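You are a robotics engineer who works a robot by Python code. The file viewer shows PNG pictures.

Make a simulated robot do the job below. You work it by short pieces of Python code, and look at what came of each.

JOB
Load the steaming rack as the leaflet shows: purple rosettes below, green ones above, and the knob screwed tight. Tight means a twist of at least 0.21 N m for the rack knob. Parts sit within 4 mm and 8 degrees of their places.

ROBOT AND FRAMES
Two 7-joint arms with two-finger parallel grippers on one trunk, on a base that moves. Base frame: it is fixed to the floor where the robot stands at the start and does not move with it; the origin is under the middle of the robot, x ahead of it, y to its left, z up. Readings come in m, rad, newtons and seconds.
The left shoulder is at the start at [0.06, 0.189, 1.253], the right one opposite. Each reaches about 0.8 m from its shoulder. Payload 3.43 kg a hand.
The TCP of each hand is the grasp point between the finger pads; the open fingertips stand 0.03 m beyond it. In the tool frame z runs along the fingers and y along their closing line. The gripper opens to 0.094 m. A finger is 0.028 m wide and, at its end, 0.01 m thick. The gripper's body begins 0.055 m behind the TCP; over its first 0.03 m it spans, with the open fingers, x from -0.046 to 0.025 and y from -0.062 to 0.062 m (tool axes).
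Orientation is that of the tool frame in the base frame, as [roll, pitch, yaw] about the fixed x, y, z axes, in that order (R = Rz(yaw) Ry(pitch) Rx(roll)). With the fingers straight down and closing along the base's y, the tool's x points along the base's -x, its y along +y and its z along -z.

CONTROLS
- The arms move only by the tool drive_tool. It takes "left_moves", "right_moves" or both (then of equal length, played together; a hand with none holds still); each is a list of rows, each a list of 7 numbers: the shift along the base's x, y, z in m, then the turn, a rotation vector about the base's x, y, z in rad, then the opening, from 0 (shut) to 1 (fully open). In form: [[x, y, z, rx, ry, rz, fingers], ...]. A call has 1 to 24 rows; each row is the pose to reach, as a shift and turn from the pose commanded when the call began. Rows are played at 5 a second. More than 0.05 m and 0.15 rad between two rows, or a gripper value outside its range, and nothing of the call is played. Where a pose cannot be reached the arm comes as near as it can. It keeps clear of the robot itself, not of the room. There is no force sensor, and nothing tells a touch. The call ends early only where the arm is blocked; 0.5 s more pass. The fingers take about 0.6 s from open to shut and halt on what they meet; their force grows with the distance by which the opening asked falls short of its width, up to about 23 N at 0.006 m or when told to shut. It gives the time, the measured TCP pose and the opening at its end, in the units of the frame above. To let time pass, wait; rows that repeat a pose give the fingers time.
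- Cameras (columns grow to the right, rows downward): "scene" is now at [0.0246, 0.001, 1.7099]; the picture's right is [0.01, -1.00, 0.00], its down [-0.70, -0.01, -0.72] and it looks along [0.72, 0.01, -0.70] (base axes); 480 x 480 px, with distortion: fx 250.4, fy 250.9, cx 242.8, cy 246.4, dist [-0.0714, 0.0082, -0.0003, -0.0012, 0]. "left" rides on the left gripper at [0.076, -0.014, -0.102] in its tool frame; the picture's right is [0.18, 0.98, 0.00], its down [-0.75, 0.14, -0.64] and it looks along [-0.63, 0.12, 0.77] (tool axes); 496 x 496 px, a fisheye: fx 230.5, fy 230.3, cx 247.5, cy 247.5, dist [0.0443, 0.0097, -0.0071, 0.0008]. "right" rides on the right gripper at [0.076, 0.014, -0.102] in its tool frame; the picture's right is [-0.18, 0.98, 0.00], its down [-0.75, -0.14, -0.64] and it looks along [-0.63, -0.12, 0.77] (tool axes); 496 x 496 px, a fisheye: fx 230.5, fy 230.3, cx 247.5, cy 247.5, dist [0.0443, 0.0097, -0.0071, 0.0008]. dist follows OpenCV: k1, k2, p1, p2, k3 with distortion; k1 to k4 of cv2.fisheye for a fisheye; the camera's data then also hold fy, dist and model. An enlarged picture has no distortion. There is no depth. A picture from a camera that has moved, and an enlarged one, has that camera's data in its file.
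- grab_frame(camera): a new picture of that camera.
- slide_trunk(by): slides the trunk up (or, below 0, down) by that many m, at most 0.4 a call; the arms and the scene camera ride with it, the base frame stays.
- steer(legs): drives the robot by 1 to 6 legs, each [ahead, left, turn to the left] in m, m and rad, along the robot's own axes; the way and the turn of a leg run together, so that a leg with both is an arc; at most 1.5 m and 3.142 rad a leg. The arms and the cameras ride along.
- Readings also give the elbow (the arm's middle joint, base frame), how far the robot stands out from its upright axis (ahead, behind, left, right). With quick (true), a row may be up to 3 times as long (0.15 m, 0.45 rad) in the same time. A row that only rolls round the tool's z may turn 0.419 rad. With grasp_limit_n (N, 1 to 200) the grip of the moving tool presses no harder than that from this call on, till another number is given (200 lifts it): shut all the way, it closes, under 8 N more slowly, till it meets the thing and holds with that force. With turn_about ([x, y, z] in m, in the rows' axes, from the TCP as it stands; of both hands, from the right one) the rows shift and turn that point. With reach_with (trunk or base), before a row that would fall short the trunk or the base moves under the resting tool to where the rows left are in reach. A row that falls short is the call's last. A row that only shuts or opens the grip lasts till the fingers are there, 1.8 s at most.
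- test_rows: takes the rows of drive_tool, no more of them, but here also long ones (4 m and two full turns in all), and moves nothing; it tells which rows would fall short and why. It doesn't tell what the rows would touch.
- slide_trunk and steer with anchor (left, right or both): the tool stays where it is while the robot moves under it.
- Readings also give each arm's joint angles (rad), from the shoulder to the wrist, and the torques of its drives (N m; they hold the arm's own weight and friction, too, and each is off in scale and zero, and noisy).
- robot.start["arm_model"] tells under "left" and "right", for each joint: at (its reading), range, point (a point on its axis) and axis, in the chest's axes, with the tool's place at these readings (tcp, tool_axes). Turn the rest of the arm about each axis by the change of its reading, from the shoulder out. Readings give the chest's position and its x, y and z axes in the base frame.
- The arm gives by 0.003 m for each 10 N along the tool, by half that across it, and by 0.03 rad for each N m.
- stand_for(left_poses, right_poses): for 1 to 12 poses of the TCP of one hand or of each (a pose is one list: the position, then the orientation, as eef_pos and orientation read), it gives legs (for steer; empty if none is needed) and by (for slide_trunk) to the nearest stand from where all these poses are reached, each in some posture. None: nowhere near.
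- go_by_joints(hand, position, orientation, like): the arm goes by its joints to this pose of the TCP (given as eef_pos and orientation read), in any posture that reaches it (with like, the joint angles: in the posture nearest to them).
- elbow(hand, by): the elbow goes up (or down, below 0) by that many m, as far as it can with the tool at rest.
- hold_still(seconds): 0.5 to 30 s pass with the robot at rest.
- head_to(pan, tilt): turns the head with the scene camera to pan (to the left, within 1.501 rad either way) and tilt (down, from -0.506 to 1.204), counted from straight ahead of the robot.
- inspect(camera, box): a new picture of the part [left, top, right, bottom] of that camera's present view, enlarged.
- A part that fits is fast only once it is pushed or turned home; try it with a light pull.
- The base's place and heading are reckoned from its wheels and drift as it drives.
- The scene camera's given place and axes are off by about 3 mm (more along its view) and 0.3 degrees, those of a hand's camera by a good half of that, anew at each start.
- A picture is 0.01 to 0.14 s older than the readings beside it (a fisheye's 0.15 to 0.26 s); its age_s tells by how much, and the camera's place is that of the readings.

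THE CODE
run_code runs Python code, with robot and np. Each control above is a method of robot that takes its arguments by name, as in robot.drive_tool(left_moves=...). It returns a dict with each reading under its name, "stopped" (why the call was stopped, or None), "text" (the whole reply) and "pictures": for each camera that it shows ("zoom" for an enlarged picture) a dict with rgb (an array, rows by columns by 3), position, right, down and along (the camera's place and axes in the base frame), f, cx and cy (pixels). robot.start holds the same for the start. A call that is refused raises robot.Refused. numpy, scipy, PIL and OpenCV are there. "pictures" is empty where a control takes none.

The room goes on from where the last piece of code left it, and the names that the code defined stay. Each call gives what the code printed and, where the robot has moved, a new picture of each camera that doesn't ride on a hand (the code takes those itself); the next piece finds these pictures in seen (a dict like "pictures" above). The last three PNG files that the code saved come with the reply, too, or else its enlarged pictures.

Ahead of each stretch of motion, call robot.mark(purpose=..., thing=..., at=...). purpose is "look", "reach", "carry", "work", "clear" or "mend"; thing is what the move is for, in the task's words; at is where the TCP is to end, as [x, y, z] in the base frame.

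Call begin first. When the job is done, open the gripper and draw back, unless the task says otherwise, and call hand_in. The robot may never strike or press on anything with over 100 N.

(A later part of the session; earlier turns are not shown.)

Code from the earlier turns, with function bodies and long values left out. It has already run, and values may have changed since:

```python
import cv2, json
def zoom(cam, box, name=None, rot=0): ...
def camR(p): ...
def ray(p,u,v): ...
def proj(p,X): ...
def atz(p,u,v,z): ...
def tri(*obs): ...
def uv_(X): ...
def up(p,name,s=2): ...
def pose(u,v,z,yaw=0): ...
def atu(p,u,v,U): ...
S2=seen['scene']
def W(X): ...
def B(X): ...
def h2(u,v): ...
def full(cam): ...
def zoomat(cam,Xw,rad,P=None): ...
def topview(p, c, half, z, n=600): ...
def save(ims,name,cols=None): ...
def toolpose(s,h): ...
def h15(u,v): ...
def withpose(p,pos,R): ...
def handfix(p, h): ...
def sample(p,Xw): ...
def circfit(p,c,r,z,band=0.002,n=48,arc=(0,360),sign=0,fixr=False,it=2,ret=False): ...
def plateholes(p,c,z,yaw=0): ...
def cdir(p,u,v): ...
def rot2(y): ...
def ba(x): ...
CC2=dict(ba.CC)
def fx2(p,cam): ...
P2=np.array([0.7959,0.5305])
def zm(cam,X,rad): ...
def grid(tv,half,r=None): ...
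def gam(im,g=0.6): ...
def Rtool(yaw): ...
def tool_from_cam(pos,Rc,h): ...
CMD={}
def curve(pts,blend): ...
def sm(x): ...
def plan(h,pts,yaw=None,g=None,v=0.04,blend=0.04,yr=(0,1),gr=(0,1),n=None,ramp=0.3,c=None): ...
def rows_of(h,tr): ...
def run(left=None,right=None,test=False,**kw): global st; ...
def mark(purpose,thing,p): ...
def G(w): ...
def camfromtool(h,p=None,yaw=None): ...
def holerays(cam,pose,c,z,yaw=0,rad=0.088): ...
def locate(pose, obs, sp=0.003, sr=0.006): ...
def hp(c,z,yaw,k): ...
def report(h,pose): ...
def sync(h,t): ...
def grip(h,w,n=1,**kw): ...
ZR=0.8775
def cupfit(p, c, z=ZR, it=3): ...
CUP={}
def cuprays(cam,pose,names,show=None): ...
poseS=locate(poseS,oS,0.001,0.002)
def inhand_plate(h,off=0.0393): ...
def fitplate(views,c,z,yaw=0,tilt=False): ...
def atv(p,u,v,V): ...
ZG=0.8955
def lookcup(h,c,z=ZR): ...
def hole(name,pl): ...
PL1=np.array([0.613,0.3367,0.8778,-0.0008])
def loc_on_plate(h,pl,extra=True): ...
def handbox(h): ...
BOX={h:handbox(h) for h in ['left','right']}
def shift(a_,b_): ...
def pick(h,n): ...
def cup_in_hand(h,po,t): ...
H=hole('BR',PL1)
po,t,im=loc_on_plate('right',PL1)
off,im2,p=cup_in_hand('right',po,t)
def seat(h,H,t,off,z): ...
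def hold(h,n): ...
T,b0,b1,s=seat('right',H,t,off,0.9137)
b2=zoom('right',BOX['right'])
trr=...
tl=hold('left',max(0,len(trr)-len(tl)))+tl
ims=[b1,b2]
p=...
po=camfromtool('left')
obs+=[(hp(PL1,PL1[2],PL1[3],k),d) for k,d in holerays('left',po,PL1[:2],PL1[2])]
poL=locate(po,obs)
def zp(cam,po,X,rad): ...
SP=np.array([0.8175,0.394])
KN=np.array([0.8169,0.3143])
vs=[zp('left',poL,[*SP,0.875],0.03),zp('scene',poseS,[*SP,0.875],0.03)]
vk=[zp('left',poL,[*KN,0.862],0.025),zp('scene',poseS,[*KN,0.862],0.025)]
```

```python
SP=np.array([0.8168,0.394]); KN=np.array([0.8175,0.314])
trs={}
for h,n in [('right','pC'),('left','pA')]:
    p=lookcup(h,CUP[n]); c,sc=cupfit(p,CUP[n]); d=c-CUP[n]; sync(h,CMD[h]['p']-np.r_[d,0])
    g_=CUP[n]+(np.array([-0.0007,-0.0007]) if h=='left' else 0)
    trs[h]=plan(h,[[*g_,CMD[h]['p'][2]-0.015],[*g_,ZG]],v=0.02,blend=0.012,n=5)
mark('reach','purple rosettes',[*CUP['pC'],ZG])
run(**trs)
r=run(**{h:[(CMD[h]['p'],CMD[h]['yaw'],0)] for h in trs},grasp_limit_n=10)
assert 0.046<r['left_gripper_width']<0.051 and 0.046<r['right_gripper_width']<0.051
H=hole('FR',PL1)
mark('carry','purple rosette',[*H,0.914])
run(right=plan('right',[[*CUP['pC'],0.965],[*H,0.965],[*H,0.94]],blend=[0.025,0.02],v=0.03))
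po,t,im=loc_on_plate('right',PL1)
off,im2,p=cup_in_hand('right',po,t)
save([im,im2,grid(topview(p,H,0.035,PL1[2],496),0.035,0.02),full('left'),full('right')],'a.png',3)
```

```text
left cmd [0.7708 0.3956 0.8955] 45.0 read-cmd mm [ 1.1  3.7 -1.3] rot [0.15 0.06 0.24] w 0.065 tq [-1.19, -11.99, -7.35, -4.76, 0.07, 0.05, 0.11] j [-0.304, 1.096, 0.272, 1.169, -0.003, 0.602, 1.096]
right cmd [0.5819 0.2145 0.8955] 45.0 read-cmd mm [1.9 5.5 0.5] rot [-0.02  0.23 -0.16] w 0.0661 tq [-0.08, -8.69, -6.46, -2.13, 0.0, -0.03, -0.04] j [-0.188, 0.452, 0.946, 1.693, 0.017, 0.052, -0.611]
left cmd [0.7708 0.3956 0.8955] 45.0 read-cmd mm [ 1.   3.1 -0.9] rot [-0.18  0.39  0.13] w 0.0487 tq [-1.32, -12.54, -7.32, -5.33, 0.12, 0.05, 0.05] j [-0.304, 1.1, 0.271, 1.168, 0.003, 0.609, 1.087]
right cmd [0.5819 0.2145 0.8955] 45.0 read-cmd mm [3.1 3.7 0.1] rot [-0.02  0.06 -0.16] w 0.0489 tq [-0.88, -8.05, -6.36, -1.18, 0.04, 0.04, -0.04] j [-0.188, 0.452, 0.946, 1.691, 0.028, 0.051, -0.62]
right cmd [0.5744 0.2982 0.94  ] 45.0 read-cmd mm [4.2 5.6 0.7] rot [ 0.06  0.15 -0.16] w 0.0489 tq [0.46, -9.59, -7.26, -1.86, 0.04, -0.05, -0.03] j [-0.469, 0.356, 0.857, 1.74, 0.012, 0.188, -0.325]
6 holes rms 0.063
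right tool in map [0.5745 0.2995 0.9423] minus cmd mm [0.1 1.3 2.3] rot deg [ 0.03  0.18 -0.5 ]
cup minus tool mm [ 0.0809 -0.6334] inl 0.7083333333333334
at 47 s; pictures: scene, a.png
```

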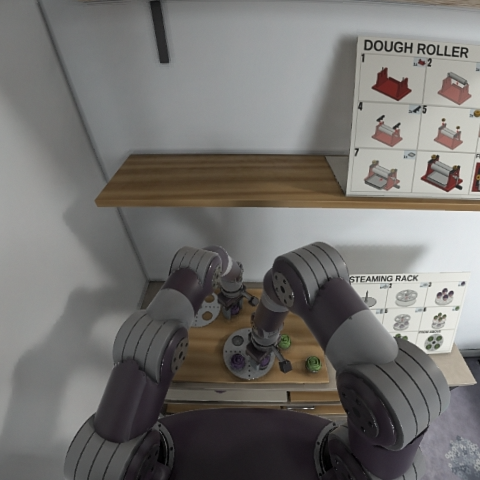

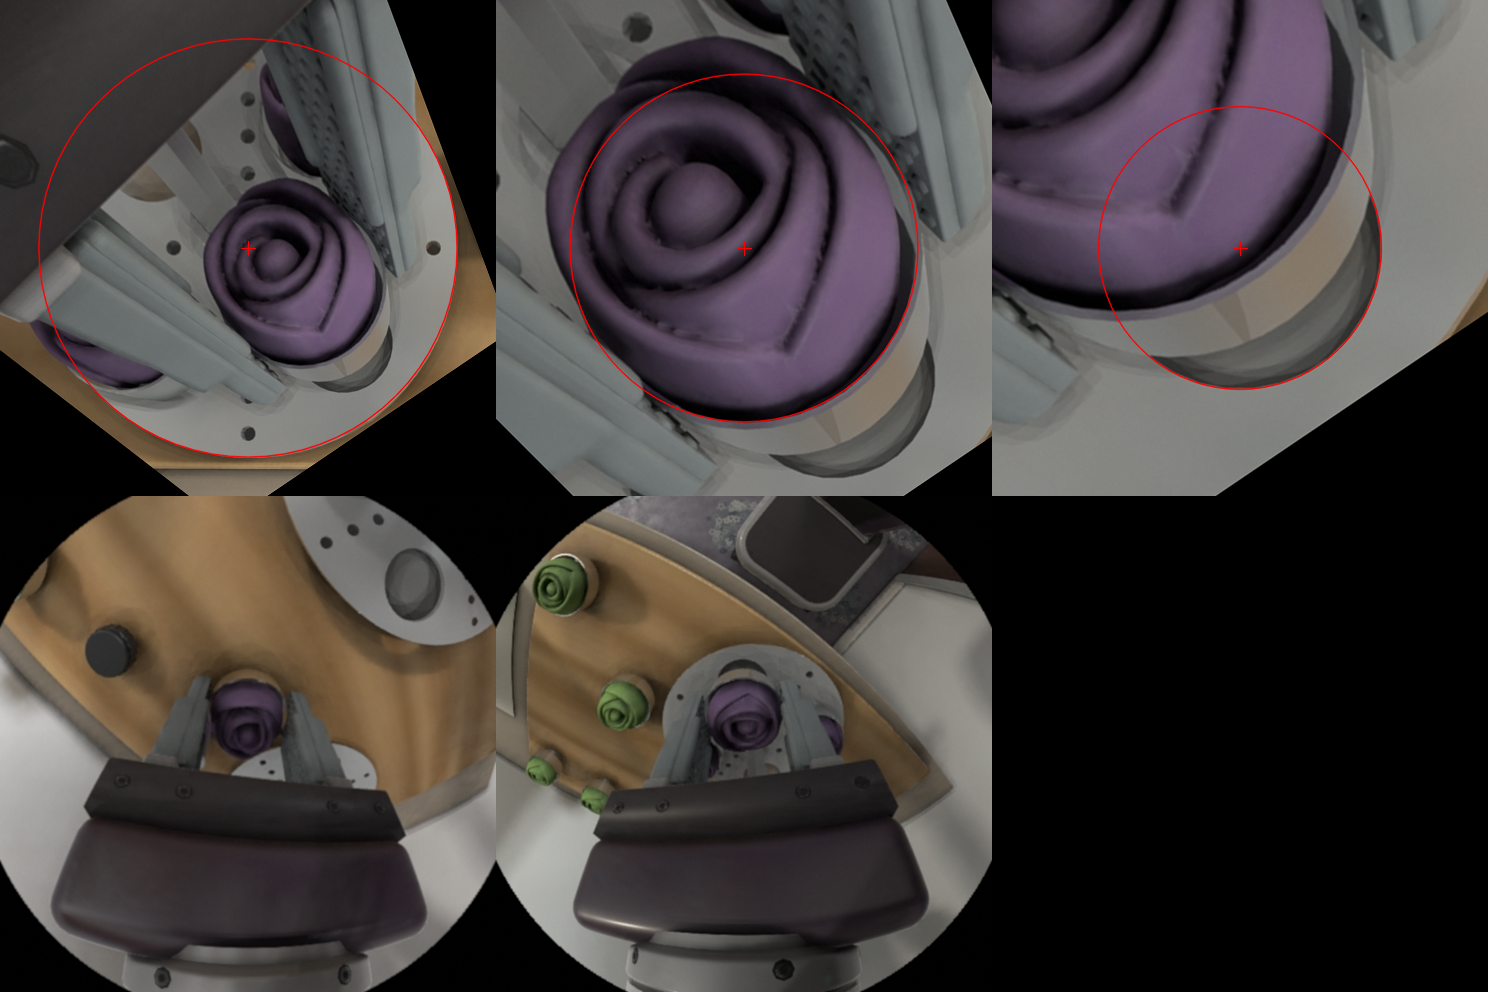

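```python
T,b0,b1,s=seat('right',H,t,off,0.9150)
assert max(abs(s[0]),abs(s[1]))<12
mark('clear','purple rosette',[*CUP['gC'],1.04])
grip('right',0.062); b2=zoom('right',BOX['right']); print(shift(b1,b2))
trr=plan('right',[[*T,1.0],[*CUP['gC'],1.04]],blend=[0.035],yaw=0,yr=(0.3,1),g=G(0.066),gr=(0.3,0.8))
H=hole('BL',PL1)
tl=plan('left',[[*CMD['left']['p'][:2],0.97],[*H,0.97],[*H,0.94]],blend=[0.03,0.02],v=0.03)
tl=hold('left',3)+tl
print(len(trr),len(tl))
mark('carry','purple rosette',[*H,0.914])
run(left=tl,right=trr,test=True)
run(left=tl,right=trr)
po,t,im=loc_on_plate('left',PL1)
off,im2,p=cup_in_hand('left',po,t)
save([im,im2,grid(topview(p,H,0.035,PL1[2],496),0.035,0.02),b2,full('left'),full('right')],'a.png',3)
```

```text
right cmd [0.5744 0.2986 0.915 ] 45.0 read-cmd mm [ 2.   2.8 -2.8] rot [ 0.06  0.15 -0.16] w 0.0489 tq [0.31, -9.02, -6.98, -2.3, -0.01, -0.03, 0.02] j [-0.468, 0.442, 0.885, 1.684, 0.017, 0.131, -0.332]
shift in hand (0, 0, 0.99)
right cmd [0.5744 0.2986 0.915 ] 45.0 read-cmd mm [ 2.   2.8 -2.6] rot [-0.02  0.23 -0.16] w 0.0618 tq [-0.31, -9.73, -7.06, -1.77, -0.04, 0.05, 0.0] j [-0.468, 0.442, 0.885, 1.684, 0.021, 0.133, -0.335]
(1, 4, 0.98)
11 13
13 rows; every row is in reach
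left cmd [0.6516 0.3752 0.94  ] 45.0 read-cmd mm [-0.1  2.9 -0.2] rot [-0.26  0.23  0.24] w 0.0487 tq [-1.54, -9.51, -7.07, -3.8, 0.01, 0.2, 0.11] j [-0.447, 0.682, 0.475, 1.644, 0.01, 0.342, 1.225]
right cmd [0.5752 0.1339 1.04  ] 0.0 read-cmd mm [ 2.   1.1 -2. ] rot [0.03 0.34 0.02] w 0.0656 tq [-0.22, -6.61, -7.23, -3.01, -0.09, 0.02, 0.05] j [0.108, 0.024, 0.74, 2.0, -0.003, 0.379, -0.105]
15 holes rms 0.07
left tool in map [0.6505 0.3739 0.9395] minus cmd mm [-1.1 -1.3 -0.5] rot deg [-0.13 -0.05 -0.23]
cup minus tool mm [1.9445 2.0185] inl 0.7916666666666666
at 52 s; pictures: scene, a.png
```

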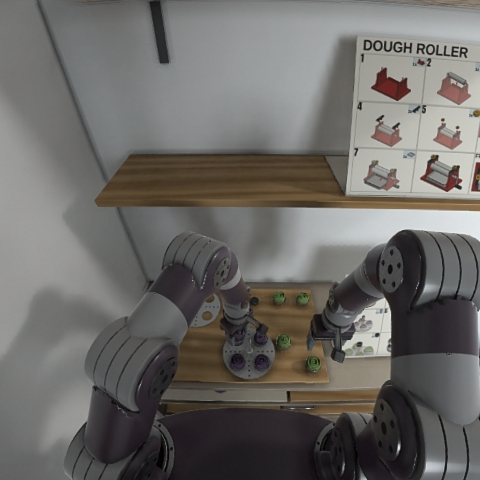

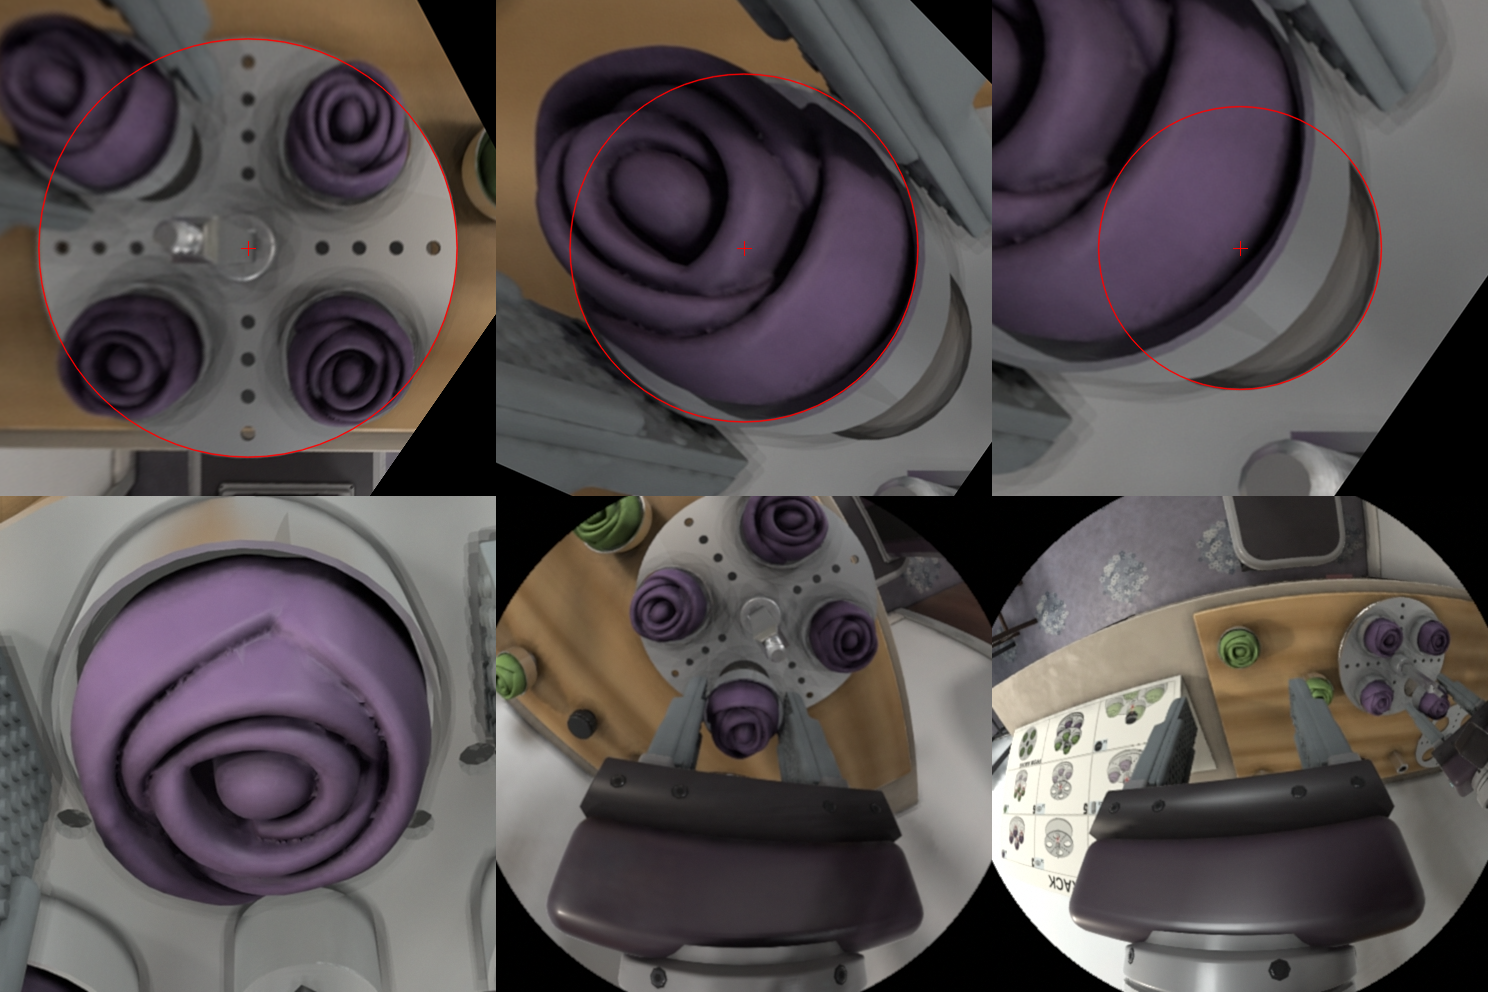

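```python
T,b0,b1,s=seat('left',H,t,np.array([0.0013,0.0014]),0.9135)
assert max(abs(s[0]),abs(s[1]))<12
mark('clear','purple rosette',[*T,0.98])
grip('left',0.062); b2=zoom('left',BOX['left']); print(shift(b1,b2))
mark('reach','spacer',[*SP,0.9055])
tl=plan('left',[[*T,0.99],[*SP,0.99],[*SP,0.945]],blend=[0.03,0.05],yaw=0,yr=(0.25,0.85),g=G(0.044),gr=(0.35,0.8))
run(left=tl,test=True)
run(left=tl)
po=camfromtool('left')
p=zp('left',po,[*SP,0.88],0.03)
print(circfit(p,SP,0.012,0.8915,band=0.003,sign=-1,it=3),circfit(p,SP,0.0075,0.8915,band=0.003,sign=1,it=3))
save([b2,grid(topview(p,SP,0.025,0.8915,496),0.025,[0.012,0.0075]),full('left'),zoom('scene',[212,315,287,390])],'a.png',2)
```

```text
left cmd [0.6507 0.3742 0.9135] 45.0 read-cmd mm [1.9 3.9 0.9] rot [-0.18  0.31  0.24] w 0.0487 tq [-1.34, -9.99, -6.76, -3.25, 0.1, 0.17, 0.07] j [-0.445, 0.752, 0.492, 1.6, 0.01, 0.3, 1.222]
shift in hand (0, 0, 0.98)
left cmd [0.6507 0.3742 0.9135] 45.0 read-cmd mm [2.2 3.9 0.8] rot [-0.1  -0.19  0.3 ] w 0.0618 tq [-0.71, -10.28, -6.28, -3.42, 0.07, 0.12, 0.08] j [-0.447, 0.749, 0.494, 1.604, -0.002, 0.291, 1.236]
(-3, -4, 0.99)
13 rows; every row is in reach
left cmd [0.8168 0.394  0.945 ] 0.0 read-cmd mm [ 2.5  4.  -0.5] rot [ 0.03  0.23 -0.15] w 0.0435 tq [-1.07, -13.51, -7.67, -5.64, 0.04, 0.0, 0.1] j [-0.278, 1.148, 0.168, 0.983, 0.0, 0.845, 0.274]
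(array([0.8162, 0.3926]), np.float64(0.011973830847645599), np.float64(1.0)) (array([0.816 , 0.3926]), np.float64(0.00769770885543932), np.float64(0.9791666666666666))
at 56 s; pictures: scene, a.png
```

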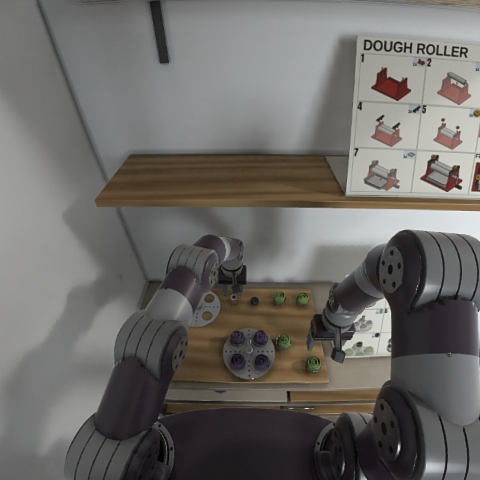

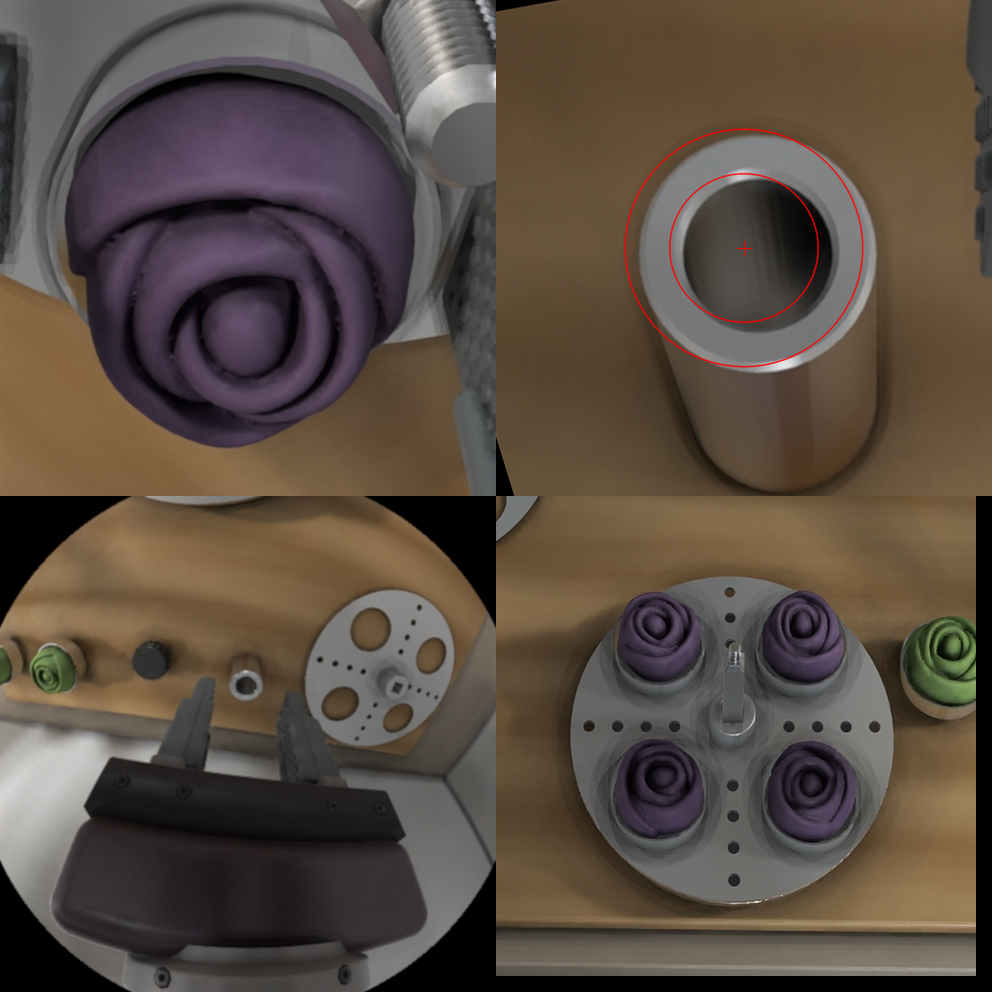

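```python
obs=[(hp(P2,0.8546,-0.0011,k),d) for k,d in holerays('left',po,P2,0.8546)]; print(len(obs))
poL=locate(po,obs); tL=report('left',poL)
sync('left',CMD['left']['p']+np.array([0.0007,0.0014,0]))
run(left=plan('left',[[*SP,0.933],[*SP,0.9055]],v=0.018,blend=0.01))
r=grip('left',0,grasp_limit_n=20)
assert 0.021<r['left_gripper_width']<0.025
POST=np.array([0.6129,0.3368])
mark('carry','spacer',[*POST,0.951])
tl=plan('left',[[*SP,1.05],[*POST,1.05],[*POST,1.034]],blend=[0.09,0.015],v=0.04)
run(left=tl,test=True)
run(left=tl)
poL,t,im=loc_on_plate('left',PL1)
zt=t[2]-0.014
p=zp('left',poL,[*POST,1.0],0.035)
c1=circfit(p,t[:2],0.0075,zt,band=0.002,sign=1,it=3); print(c1, (c1[0]-POST)*1000)
poR,tR,imR=loc_on_plate('right',PL1)
q=zp('right',poR,[*POST,0.985],0.04)
save([im,grid(topview(p,POST,0.025,zt,496),0.025,[0.012,0.0075]),p,imR,q,full('right')],'a.png',3)
```

```text
16
left tool in map [0.8176 0.3963 0.945 ] minus cmd mm [ 0.8  2.3 -0. ] rot deg [-0.31  0.17 -0.13]
left cmd [0.8168 0.394  0.9055] 0.0 read-cmd mm [ 2.   3.2 -0.5] rot [ 0.09  0.29 -0.09] w 0.0435 tq [-1.05, -13.34, -7.82, -6.04, 0.11, 0.04, 0.1] j [-0.279, 1.246, 0.171, 0.922, 0.0, 0.806, 0.276]
left cmd [0.8168 0.394  0.9055] 0.0 read-cmd mm [ 1.9  2.8 -0.5] rot [ 0.21  0.17 -0.09] w 0.0232 tq [-1.35, -13.45, -8.88, -5.76, 0.09, 0.15, 0.06] j [-0.281, 1.244, 0.173, 0.923, -0.003, 0.805, 0.281]
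12 rows; every row is in reach
left cmd [0.6129 0.3368 1.034 ] 0.0 read-cmd mm [ 2.1  1.1 -0.4] rot [ 0.21  0.29 -0.09] w 0.0232 tq [-1.7, -9.12, -6.72, -4.51, 0.06, 0.06, 0.1] j [-0.588, 0.408, 0.449, 1.766, -0.002, 0.524, 0.588]
12 holes rms 0.033
left tool in map [0.6123 0.3356 1.0356] minus cmd mm [-0.6 -1.2  1.6] rot deg [-0.05  0.04 -0.53]
(array([0.6139, 0.3355]), np.float64(0.008071007175723626), np.float64(0.8125)) [ 1.0159 -1.3098]
11 holes rms 0.038
right tool in map [0.5728 0.1338 1.0379] minus cmd mm [-2.4 -0.1 -2.1] rot deg [-0.08  0.23 -0.64]
at 62 s; pictures: scene, a.png
```

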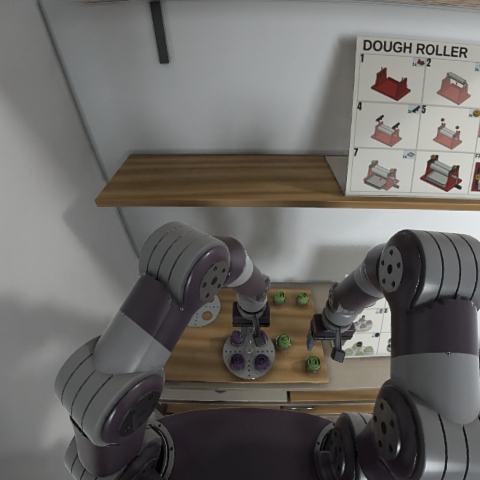

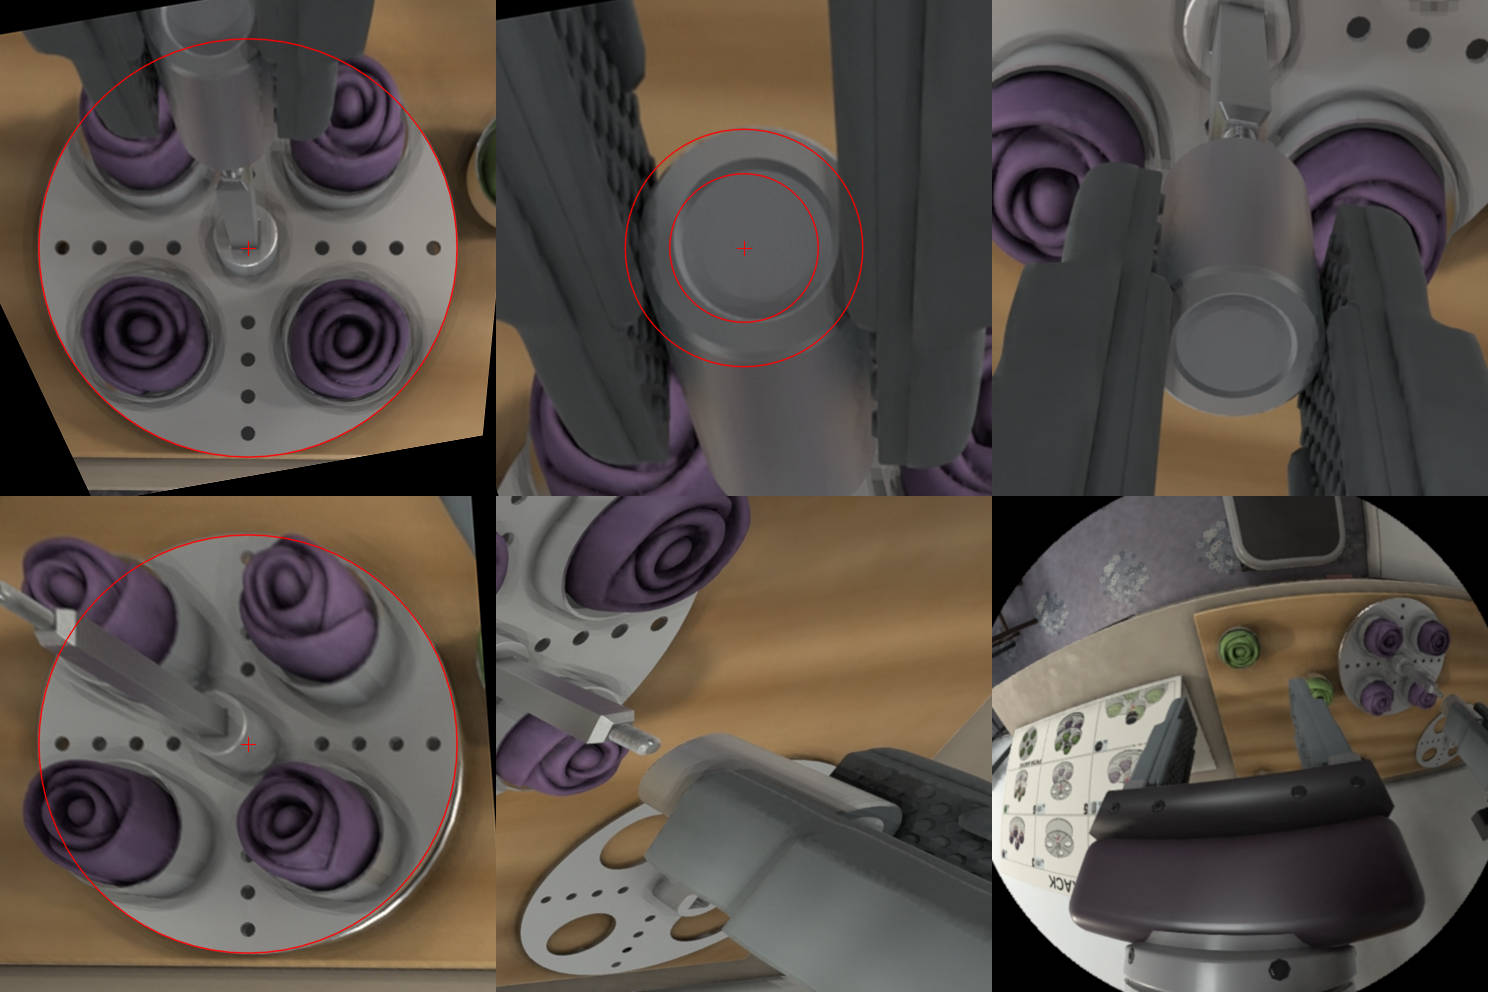

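```python
def overlay(p,circles,s=2,g=0.8):
    im=cv2.resize(gam(p['rgb'],g),None,fx=s,fy=s,interpolation=cv2.INTER_CUBIC); tt=np.radians(np.arange(0,360,10))
    for c,r,z in circles:
        q=(proj(p,B(np.stack([c[0]+r*np.cos(tt),c[1]+r*np.sin(tt),np.full(len(tt),z)],1)))+0.5)*s-0.5
        for x,y in q: cv2.circle(im,(int(round(x*16)),int(round(y*16))),20,(255,0,0),-1,cv2.LINE_AA,4)
    return im
cs=[(c1[0],0.012,zt),(c1[0],0.012,zt-0.040),(POST,0.003,0.9705),(POST,0.00707,0.954)]
q=zp('right',poR,[*POST,0.98],0.028); p=zp('left',poL,[*POST,0.995],0.028)
save([overlay(p,cs,1.5),overlay(q,cs,1.5)],'a.png')
```

```text
at 62 s; pictures: a.png
```

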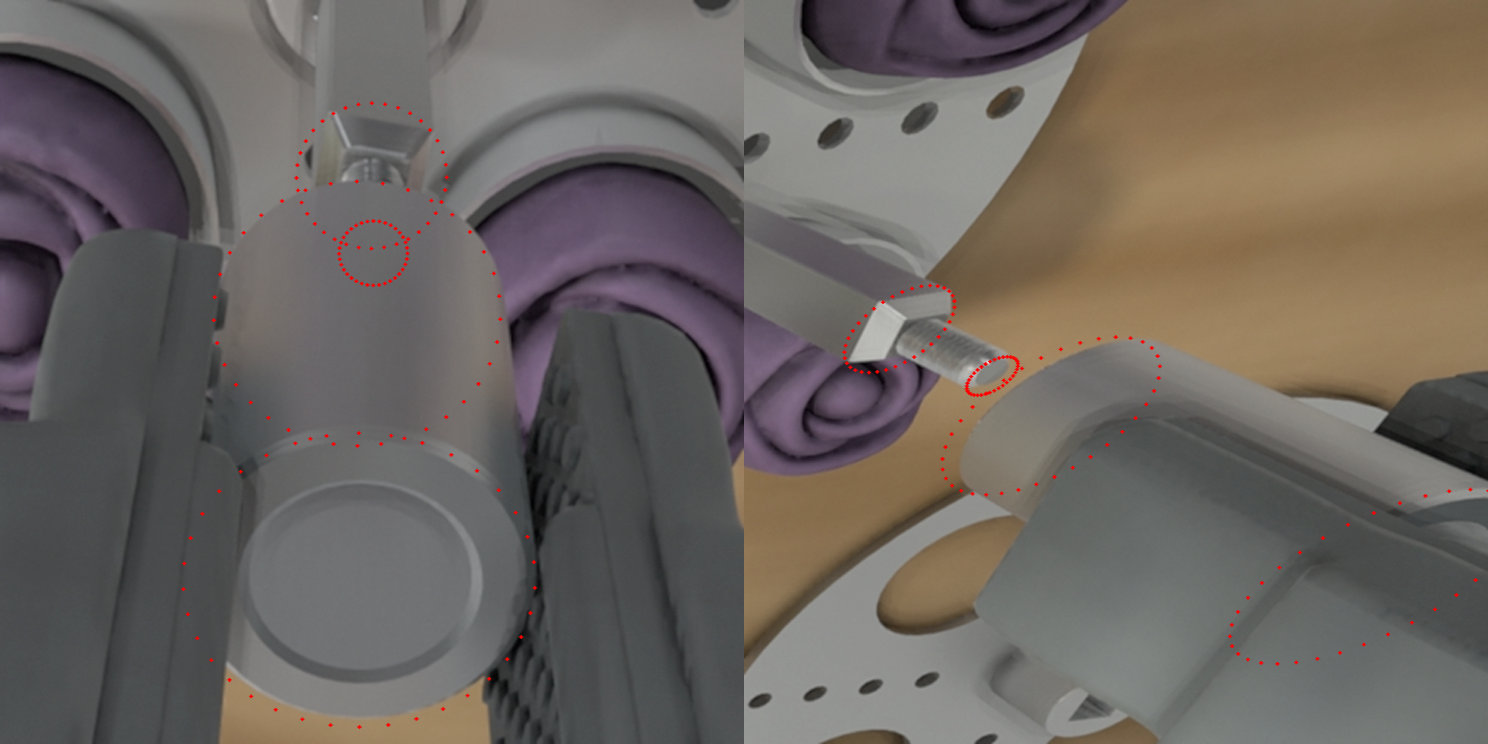

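```python
sync('left',t)
T=t[:2]+np.array([-0.0003,0.0012])
b0=zoom('left',BOX['left'])
r=run(left=plan('left',[[*T,1.028],[*T,0.995]],v=0.009,blend=0.005))
b1=zoom('left',BOX['left']); s=shift(b0,b1); print(s)
poL,t2,im=loc_on_plate('left',PL1)
q=zp('right',poR,[*POST,0.96],0.035)
save([b0,b1,q],'a.png')
```

```text
left cmd [0.612  0.3368 0.995 ] 0.0 read-cmd mm [ 1.5  3.6 -1.8] rot [ 0.21  0.17 -0.09] w 0.0232 tq [-1.04, -9.09, -6.31, -3.51, 0.05, 0.09, 0.02] j [-0.585, 0.492, 0.496, 1.737, 0.0, 0.422, 0.583]
(0, 0, 0.88)
12 holes rms 0.045
left tool in map [0.6117 0.3373 0.995 ] minus cmd mm [-0.3  0.5 -0. ] rot deg [-0.09  0.05 -0.52]
at 63 s; pictures: scene, a.png
```

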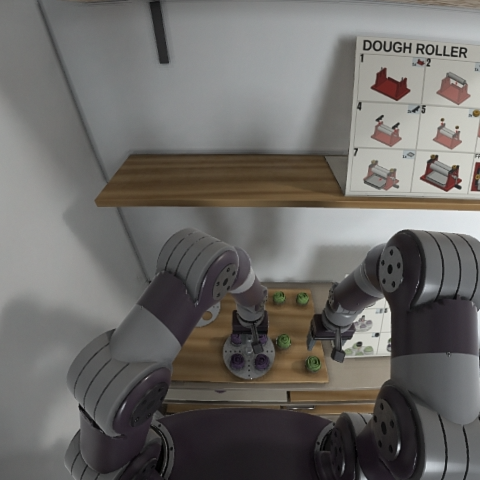

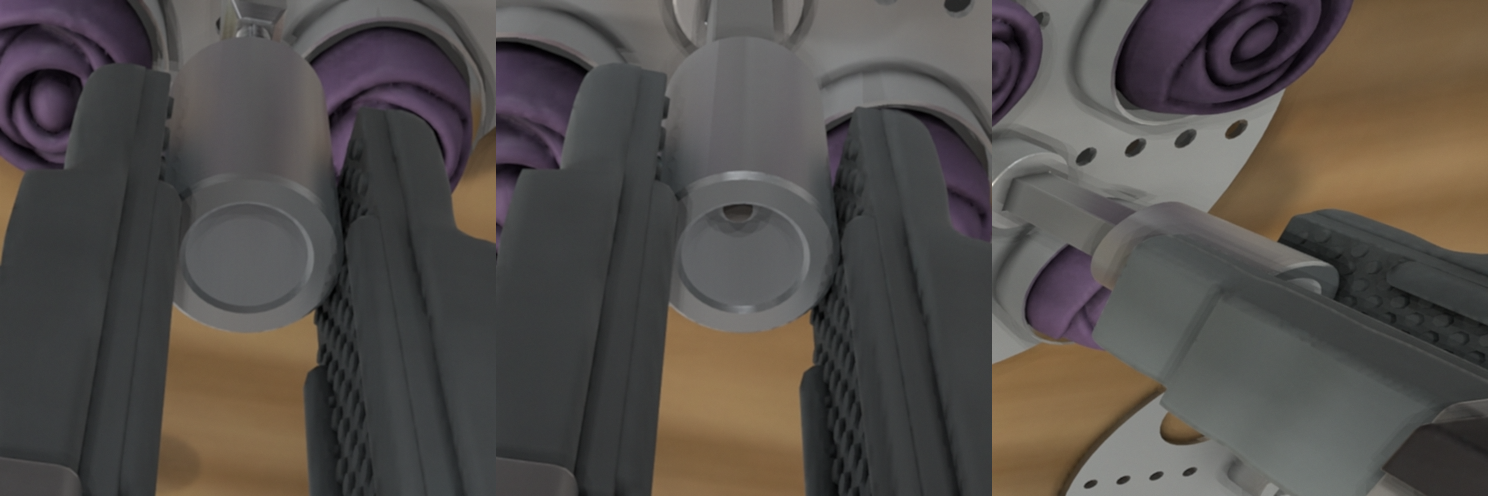

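```python
sync('left',t2); T=np.array([0.6119,0.3371])
run(left=plan('left',[[*T,0.9493]],v=0.014))
b2=zoom('left',BOX['left']); print(shift(b1,b2))
mark('clear','spacer',[*T,1.01])
grip('left',0.036); b3=zoom('left',BOX['left'])
mark('reach','upper rack plate',[*P2,0.890])
tl=plan('left',[[*T,1.03],[*P2,1.03],[*P2,0.922]],blend=[0.025,0.09],g=G(0.046),gr=(0.3,0.8),v=0.045)
run(left=tl,test=True)
run(left=tl)
PL2=np.array([*P2,0.8546,-0.0011])
poL,t,im=loc_on_plate('left',PL2)
q=zp('right',poR,[*POST,0.93],0.05)
save([b2,b3,im,overlay(q,[(POST,0.012,0.936),(POST,0.012,0.896),(POST,0.003,0.971)],1)],'a.png',2)
```

```text
left cmd [0.6119 0.3371 0.9493] 0.0 read-cmd mm [2.4 2.9 0.3] rot [-0.02  0.   -0.09] w 0.0232 tq [-0.88, -7.66, -5.79, -3.18, 0.04, 0.13, 0.03] j [-0.585, 0.6, 0.538, 1.677, -0.002, 0.33, 0.585]
(0, 0, 0.55)
left cmd [0.6119 0.3371 0.9493] 0.0 read-cmd mm [ 2.3  3.8 -0.3] rot [ 0.09  0.11 -0.09] w 0.0361 tq [-1.29, -10.12, -6.59, -3.47, 0.02, 0.04, 0.04] j [-0.585, 0.604, 0.538, 1.677, -0.002, 0.326, 0.585]
13 rows; every row is in reach
left cmd [0.7959 0.5305 0.922 ] 0.0 read-cmd mm [ 2.2  4.2 -1.2] rot [-0.03  0.   -0.09] w 0.0452 tq [-1.11, -12.41, -7.94, -5.43, 0.05, 0.04, 0.06] j [-0.019, 1.019, 0.318, 1.148, 0.0, 0.656, 0.014]
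14 holes rms 0.034
left tool in map [0.796  0.5328 0.9215] minus cmd mm [ 0.1  2.3 -0.5] rot deg [-0.26  0.04 -0.07]
at 69 s; pictures: scene, a.png
```

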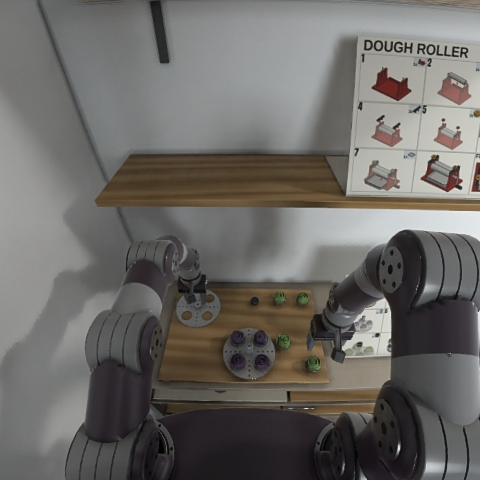

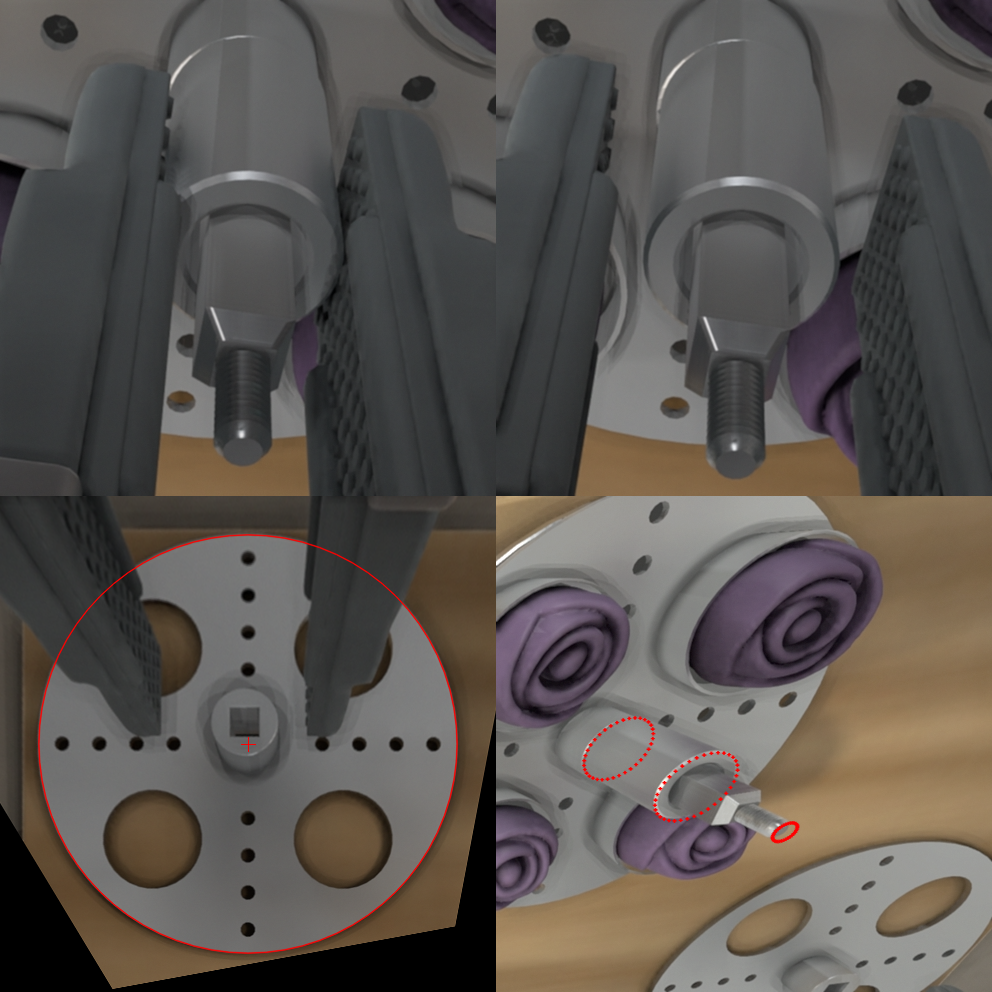

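```python
def scenepose():
    p=full('scene'); dR=CC2['scene'][1]@camR(S2).T
    return (p['position']+CC2['scene'][0]-S2['position'], dR@camR(p))
poS=scenepose()
obs=[(hp(PL1,PL1[2],PL1[3],k),d) for k,d in holerays('scene',poS,PL1[:2],PL1[2])]; print(len(obs))
poS=locate(poS,obs,0.001,0.002); print(locate.rms, W(poS[0]))
ims=[]
for cam,po in [('scene',poS),('right',poR)]:
    for n in ['FL','FR','BL','BR']:
        H=hole(n,PL1); q=zp(cam,po,[*H,0.895],0.036)
        ims.append(grid(gam(topview(q,H,0.032,0.8965,370),0.8),0.032,[0.0246]))
save(ims,'a.png',4)
```

```text
14
0.06577477700003341 [0.2747 0.3537 1.6858]
at 69 s; pictures: a.png
```

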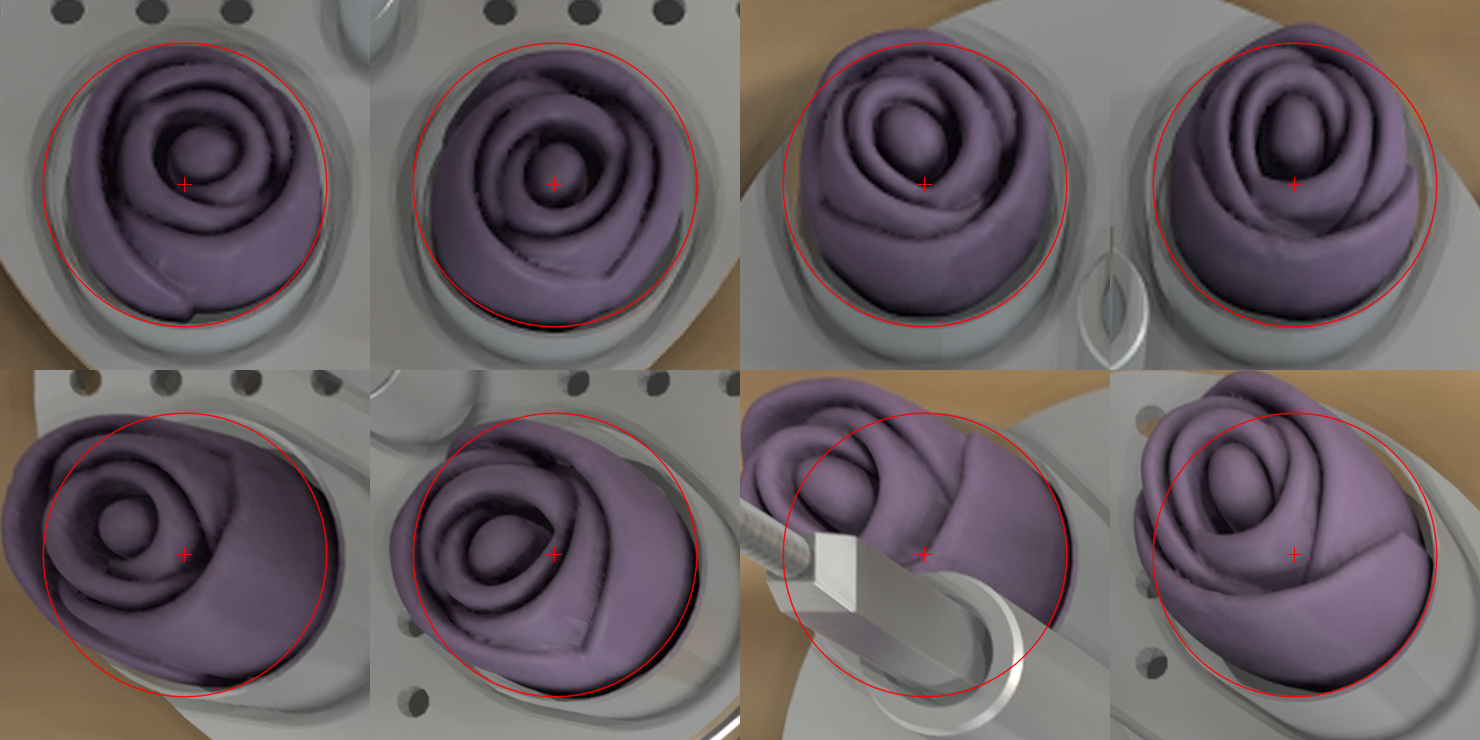

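```python
sync('left',t)
run(left=plan('left',[[*P2,0.912],[*P2,0.890]],v=0.015,blend=0.008))
r=grip('left',0,grasp_limit_n=200)
assert 0.021<r['left_gripper_width']<0.025
poL,t,im=loc_on_plate('left',PL2)
offP=np.r_[P2,0.8546]-t; print('plate top minus tool',offP)
sync('left',t)
T=POST-offP[:2]; mid=P2+0.33*(POST-P2)
mark('carry','upper rack plate',[*T,0.974])
tl=plan('left',[[*t[:2],0.965],[*mid,1.033],[*T,1.033],[*T,1.019]],blend=[0.05,0.05,0.014],v=0.035)
run(left=tl,test=True)
run(left=tl)
zt=1.019+offP[2]
poS=scenepose(); poL=camfromtool('left')
save([full('left'),full('right'),zoom('scene',[212,305,287,380])],'a.png')
```

```text
left cmd [0.7959 0.5305 0.89  ] 0.0 read-cmd mm [ 3.3  2.3 -2.3] rot [-0.03  0.   -0.09] w 0.0452 tq [-0.93, -12.73, -7.65, -4.59, 0.07, 0.03, 0.06] j [-0.024, 1.105, 0.319, 1.093, 0.0, 0.625, 0.021]
left cmd [0.7959 0.5305 0.89  ] 0.0 read-cmd mm [ 3.2  2.1 -2.1] rot [-0.03  0.11 -0.09] w 0.0231 tq [-1.3, -12.16, -8.09, -5.25, -0.01, 0.1, 0.11] j [-0.024, 1.105, 0.319, 1.093, 0.002, 0.627, 0.019]
13 holes rms 0.044
left tool in map [0.7961 0.5308 0.8895] minus cmd mm [ 0.2  0.3 -0.5] rot deg [-0.32 -0.01 -0.09]
plate top minus tool [-0.0002 -0.0003 -0.0349]
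14 rows; every row is in reach
left cmd [0.6131 0.3371 1.019 ] 0.0 read-cmd mm [ 1.7  1.6 -0.6] rot [-0.03  0.11 -0.09] w 0.0231 tq [-1.23, -9.91, -7.19, -4.53, 0.11, 0.07, -0.02] j [-0.59, 0.44, 0.485, 1.74, 0.003, 0.478, 0.583]
at 73 s; pictures: scene, a.png
```

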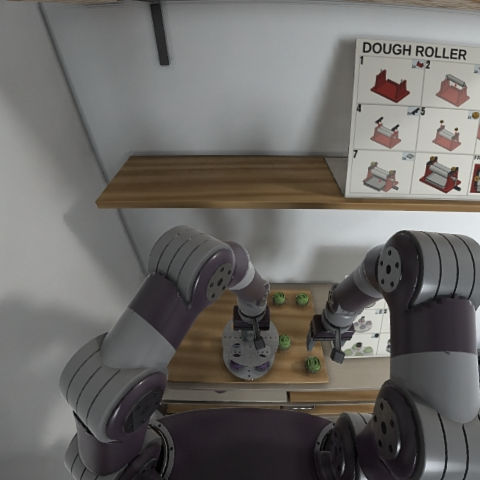

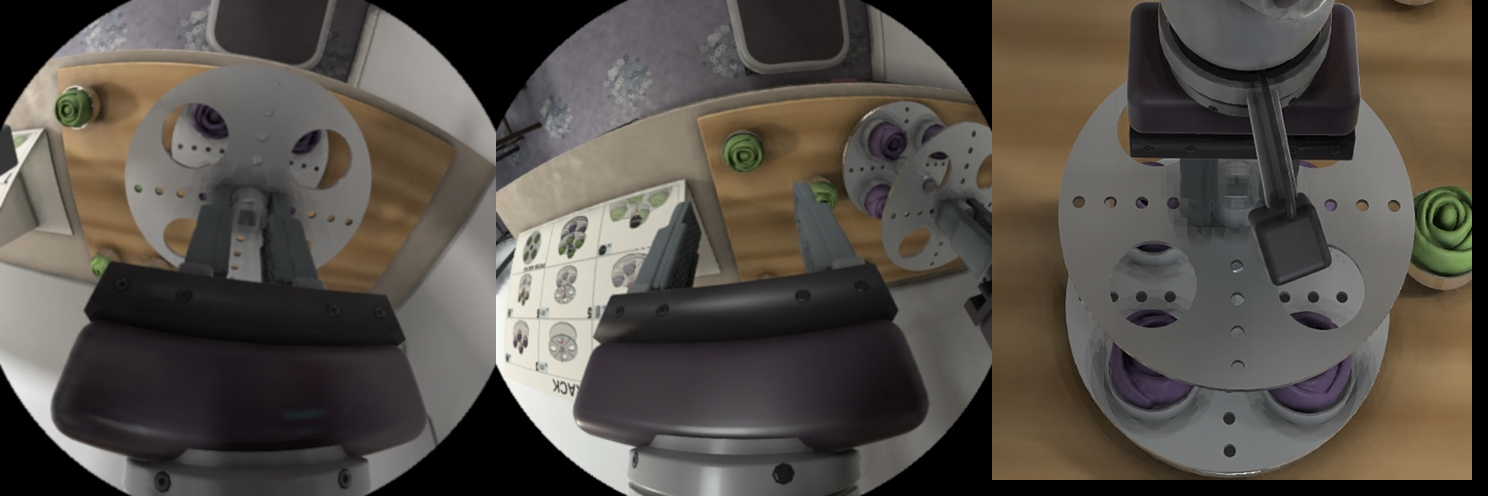

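```python
ims=[]
for cam,po0 in [('left',camfromtool('left')),('right',poR),('scene',scenepose())]:
    o=holerays(cam,po0,PL1[:2],PL1[2]); obs=[(hp(PL1,PL1[2],PL1[3],k),d) for k,d in o]
    po=locate(po0,obs,0.0015,0.002); print(cam,[k for k,d in o],round(locate.rms,3),W(po[0]-po0[0])*1000)
    if cam=='left': tL=report('left',po)
    p=zp(cam,po,[*POST,zt],0.09)
    c=circfit(p,POST,0.0844,zt,band=0.004,n=120,it=3); print('  rim',(c[0]-POST)*1000,c[1:])
    for k in range(4):
        tt=np.radians(45+90*k); cc=0.0543*np.array([np.cos(tt),np.sin(tt)])
        r_=circfit(p,POST+cc,0.02,zt,band=0.003)
        if r_ and r_[2]>0.4: print('   hole',k,(r_[0]-cc-POST)*1000,r_[1:])
    ims.append(grid(topview(p,POST,0.1,zt,496),0.1,0.0844))
save(ims,'a.png')
```

```text
left [5, 6, 7, 12, 13, 14, 15] 0.08 [-0.2324 -2.9152  0.2717]
left tool in map [0.613  0.3335 1.0193] minus cmd mm [-0.1 -3.6  0.3] rot deg [-0.01  0.01 -0.52]
  rim [ 0.2189 -2.8978] (np.float64(0.08487600412467804), np.float64(0.7833333333333333))
   hole 1 [ 0.3014 -2.5557] (np.float64(0.020065056202456938), np.float64(0.75))
   hole 2 [-1.0288 -3.2897] (np.float64(0.01954593809454913), np.float64(0.6041666666666666))
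   hole 3 [-0.3461 -3.1908] (np.float64(0.02034614352176223), np.float64(0.5625))
right [5, 6, 7, 10, 11, 12, 13, 14, 15] 0.027 [ 0.2832 -0.0159  0.0036]
  rim [ 0.6563 -0.8506] (np.float64(0.08538046536114854), np.float64(0.6))
   hole 1 [0.5948 0.0694] (np.float64(0.020126855667069496), np.float64(0.8958333333333334))
   hole 2 [-1.1499 -0.2878] (np.float64(0.01907686825068725), np.float64(0.4583333333333333))
   hole 3 [ 0.5983 -1.8807] (np.float64(0.020104337024125875), np.float64(0.6458333333333334))
scene [4, 5, 10, 11, 12, 14] 0.067 [-0.0903  0.6468 -0.5409]
  rim [-0.6948 -2.683 ] (np.float64(0.08477182286849201), np.float64(0.5416666666666666))
   hole 0 [-0.9826 -1.7048] (np.float64(0.018369709871425808), np.float64(0.4166666666666667))
   hole 1 [-0.3577 -2.4907] (np.float64(0.019585389797580424), np.float64(0.5416666666666666))
   hole 2 [-1.3044 -2.7053] (np.float64(0.019383150362446092), np.float64(0.6666666666666666))
at 73 s; pictures: a.png
```

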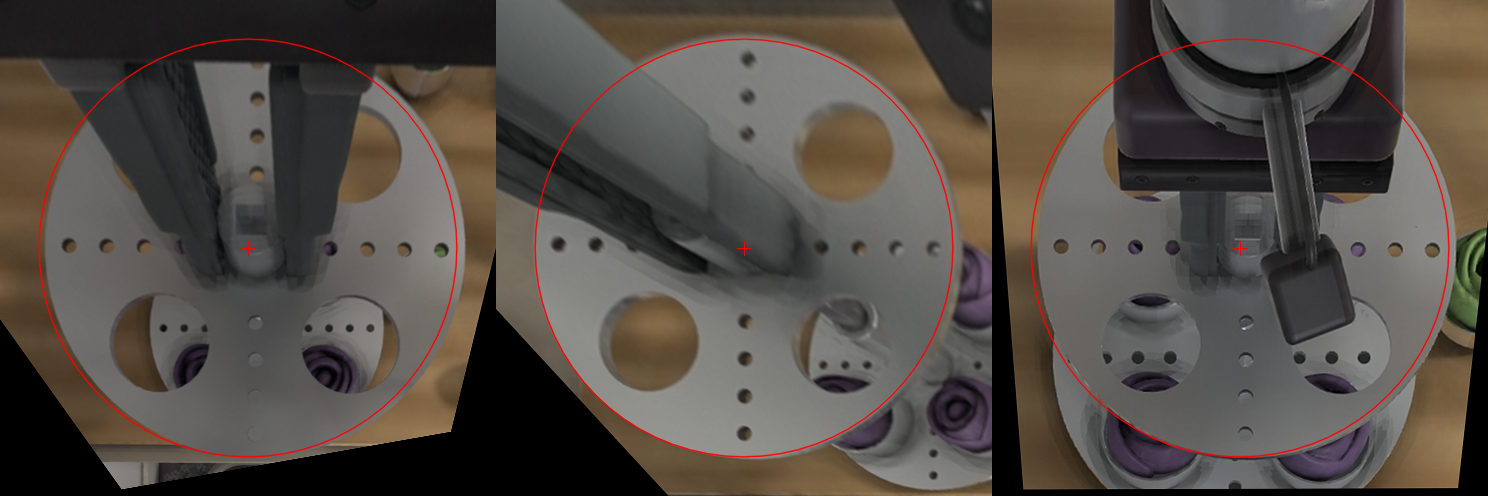

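```python
T=CMD['left']['p'][:2]+np.array([0.0002,0.0027])
b0=zoom('left',BOX['left'])
r=run(left=plan('left',[[*T,1.014],[*T,0.984]],v=0.007,blend=0.004))
inhand_plate('left',0.0349)
b1=zoom('left',BOX['left']); print(shift(b0,b1))
save([b0,b1,full('right')],'a.png')
```

```text
left cmd [0.6133 0.3398 0.984 ] 0.0 read-cmd mm [ 3.1  0.5 -0.2] rot [-0.03  0.11 -0.09] w 0.0231 tq [-0.93, -9.18, -6.35, -3.42, -0.07, 0.15, 0.04] j [-0.583, 0.517, 0.525, 1.707, 0.005, 0.394, 0.574]
7 holes; hand relative to nominal hold:
left tool in map [0.6136 0.3396 0.9837] minus cmd mm [ 0.3 -0.3 -0.3] rot deg [0.05 0.22 0.23]
(0, 0, 0.81)
at 75 s; pictures: scene, a.png
```

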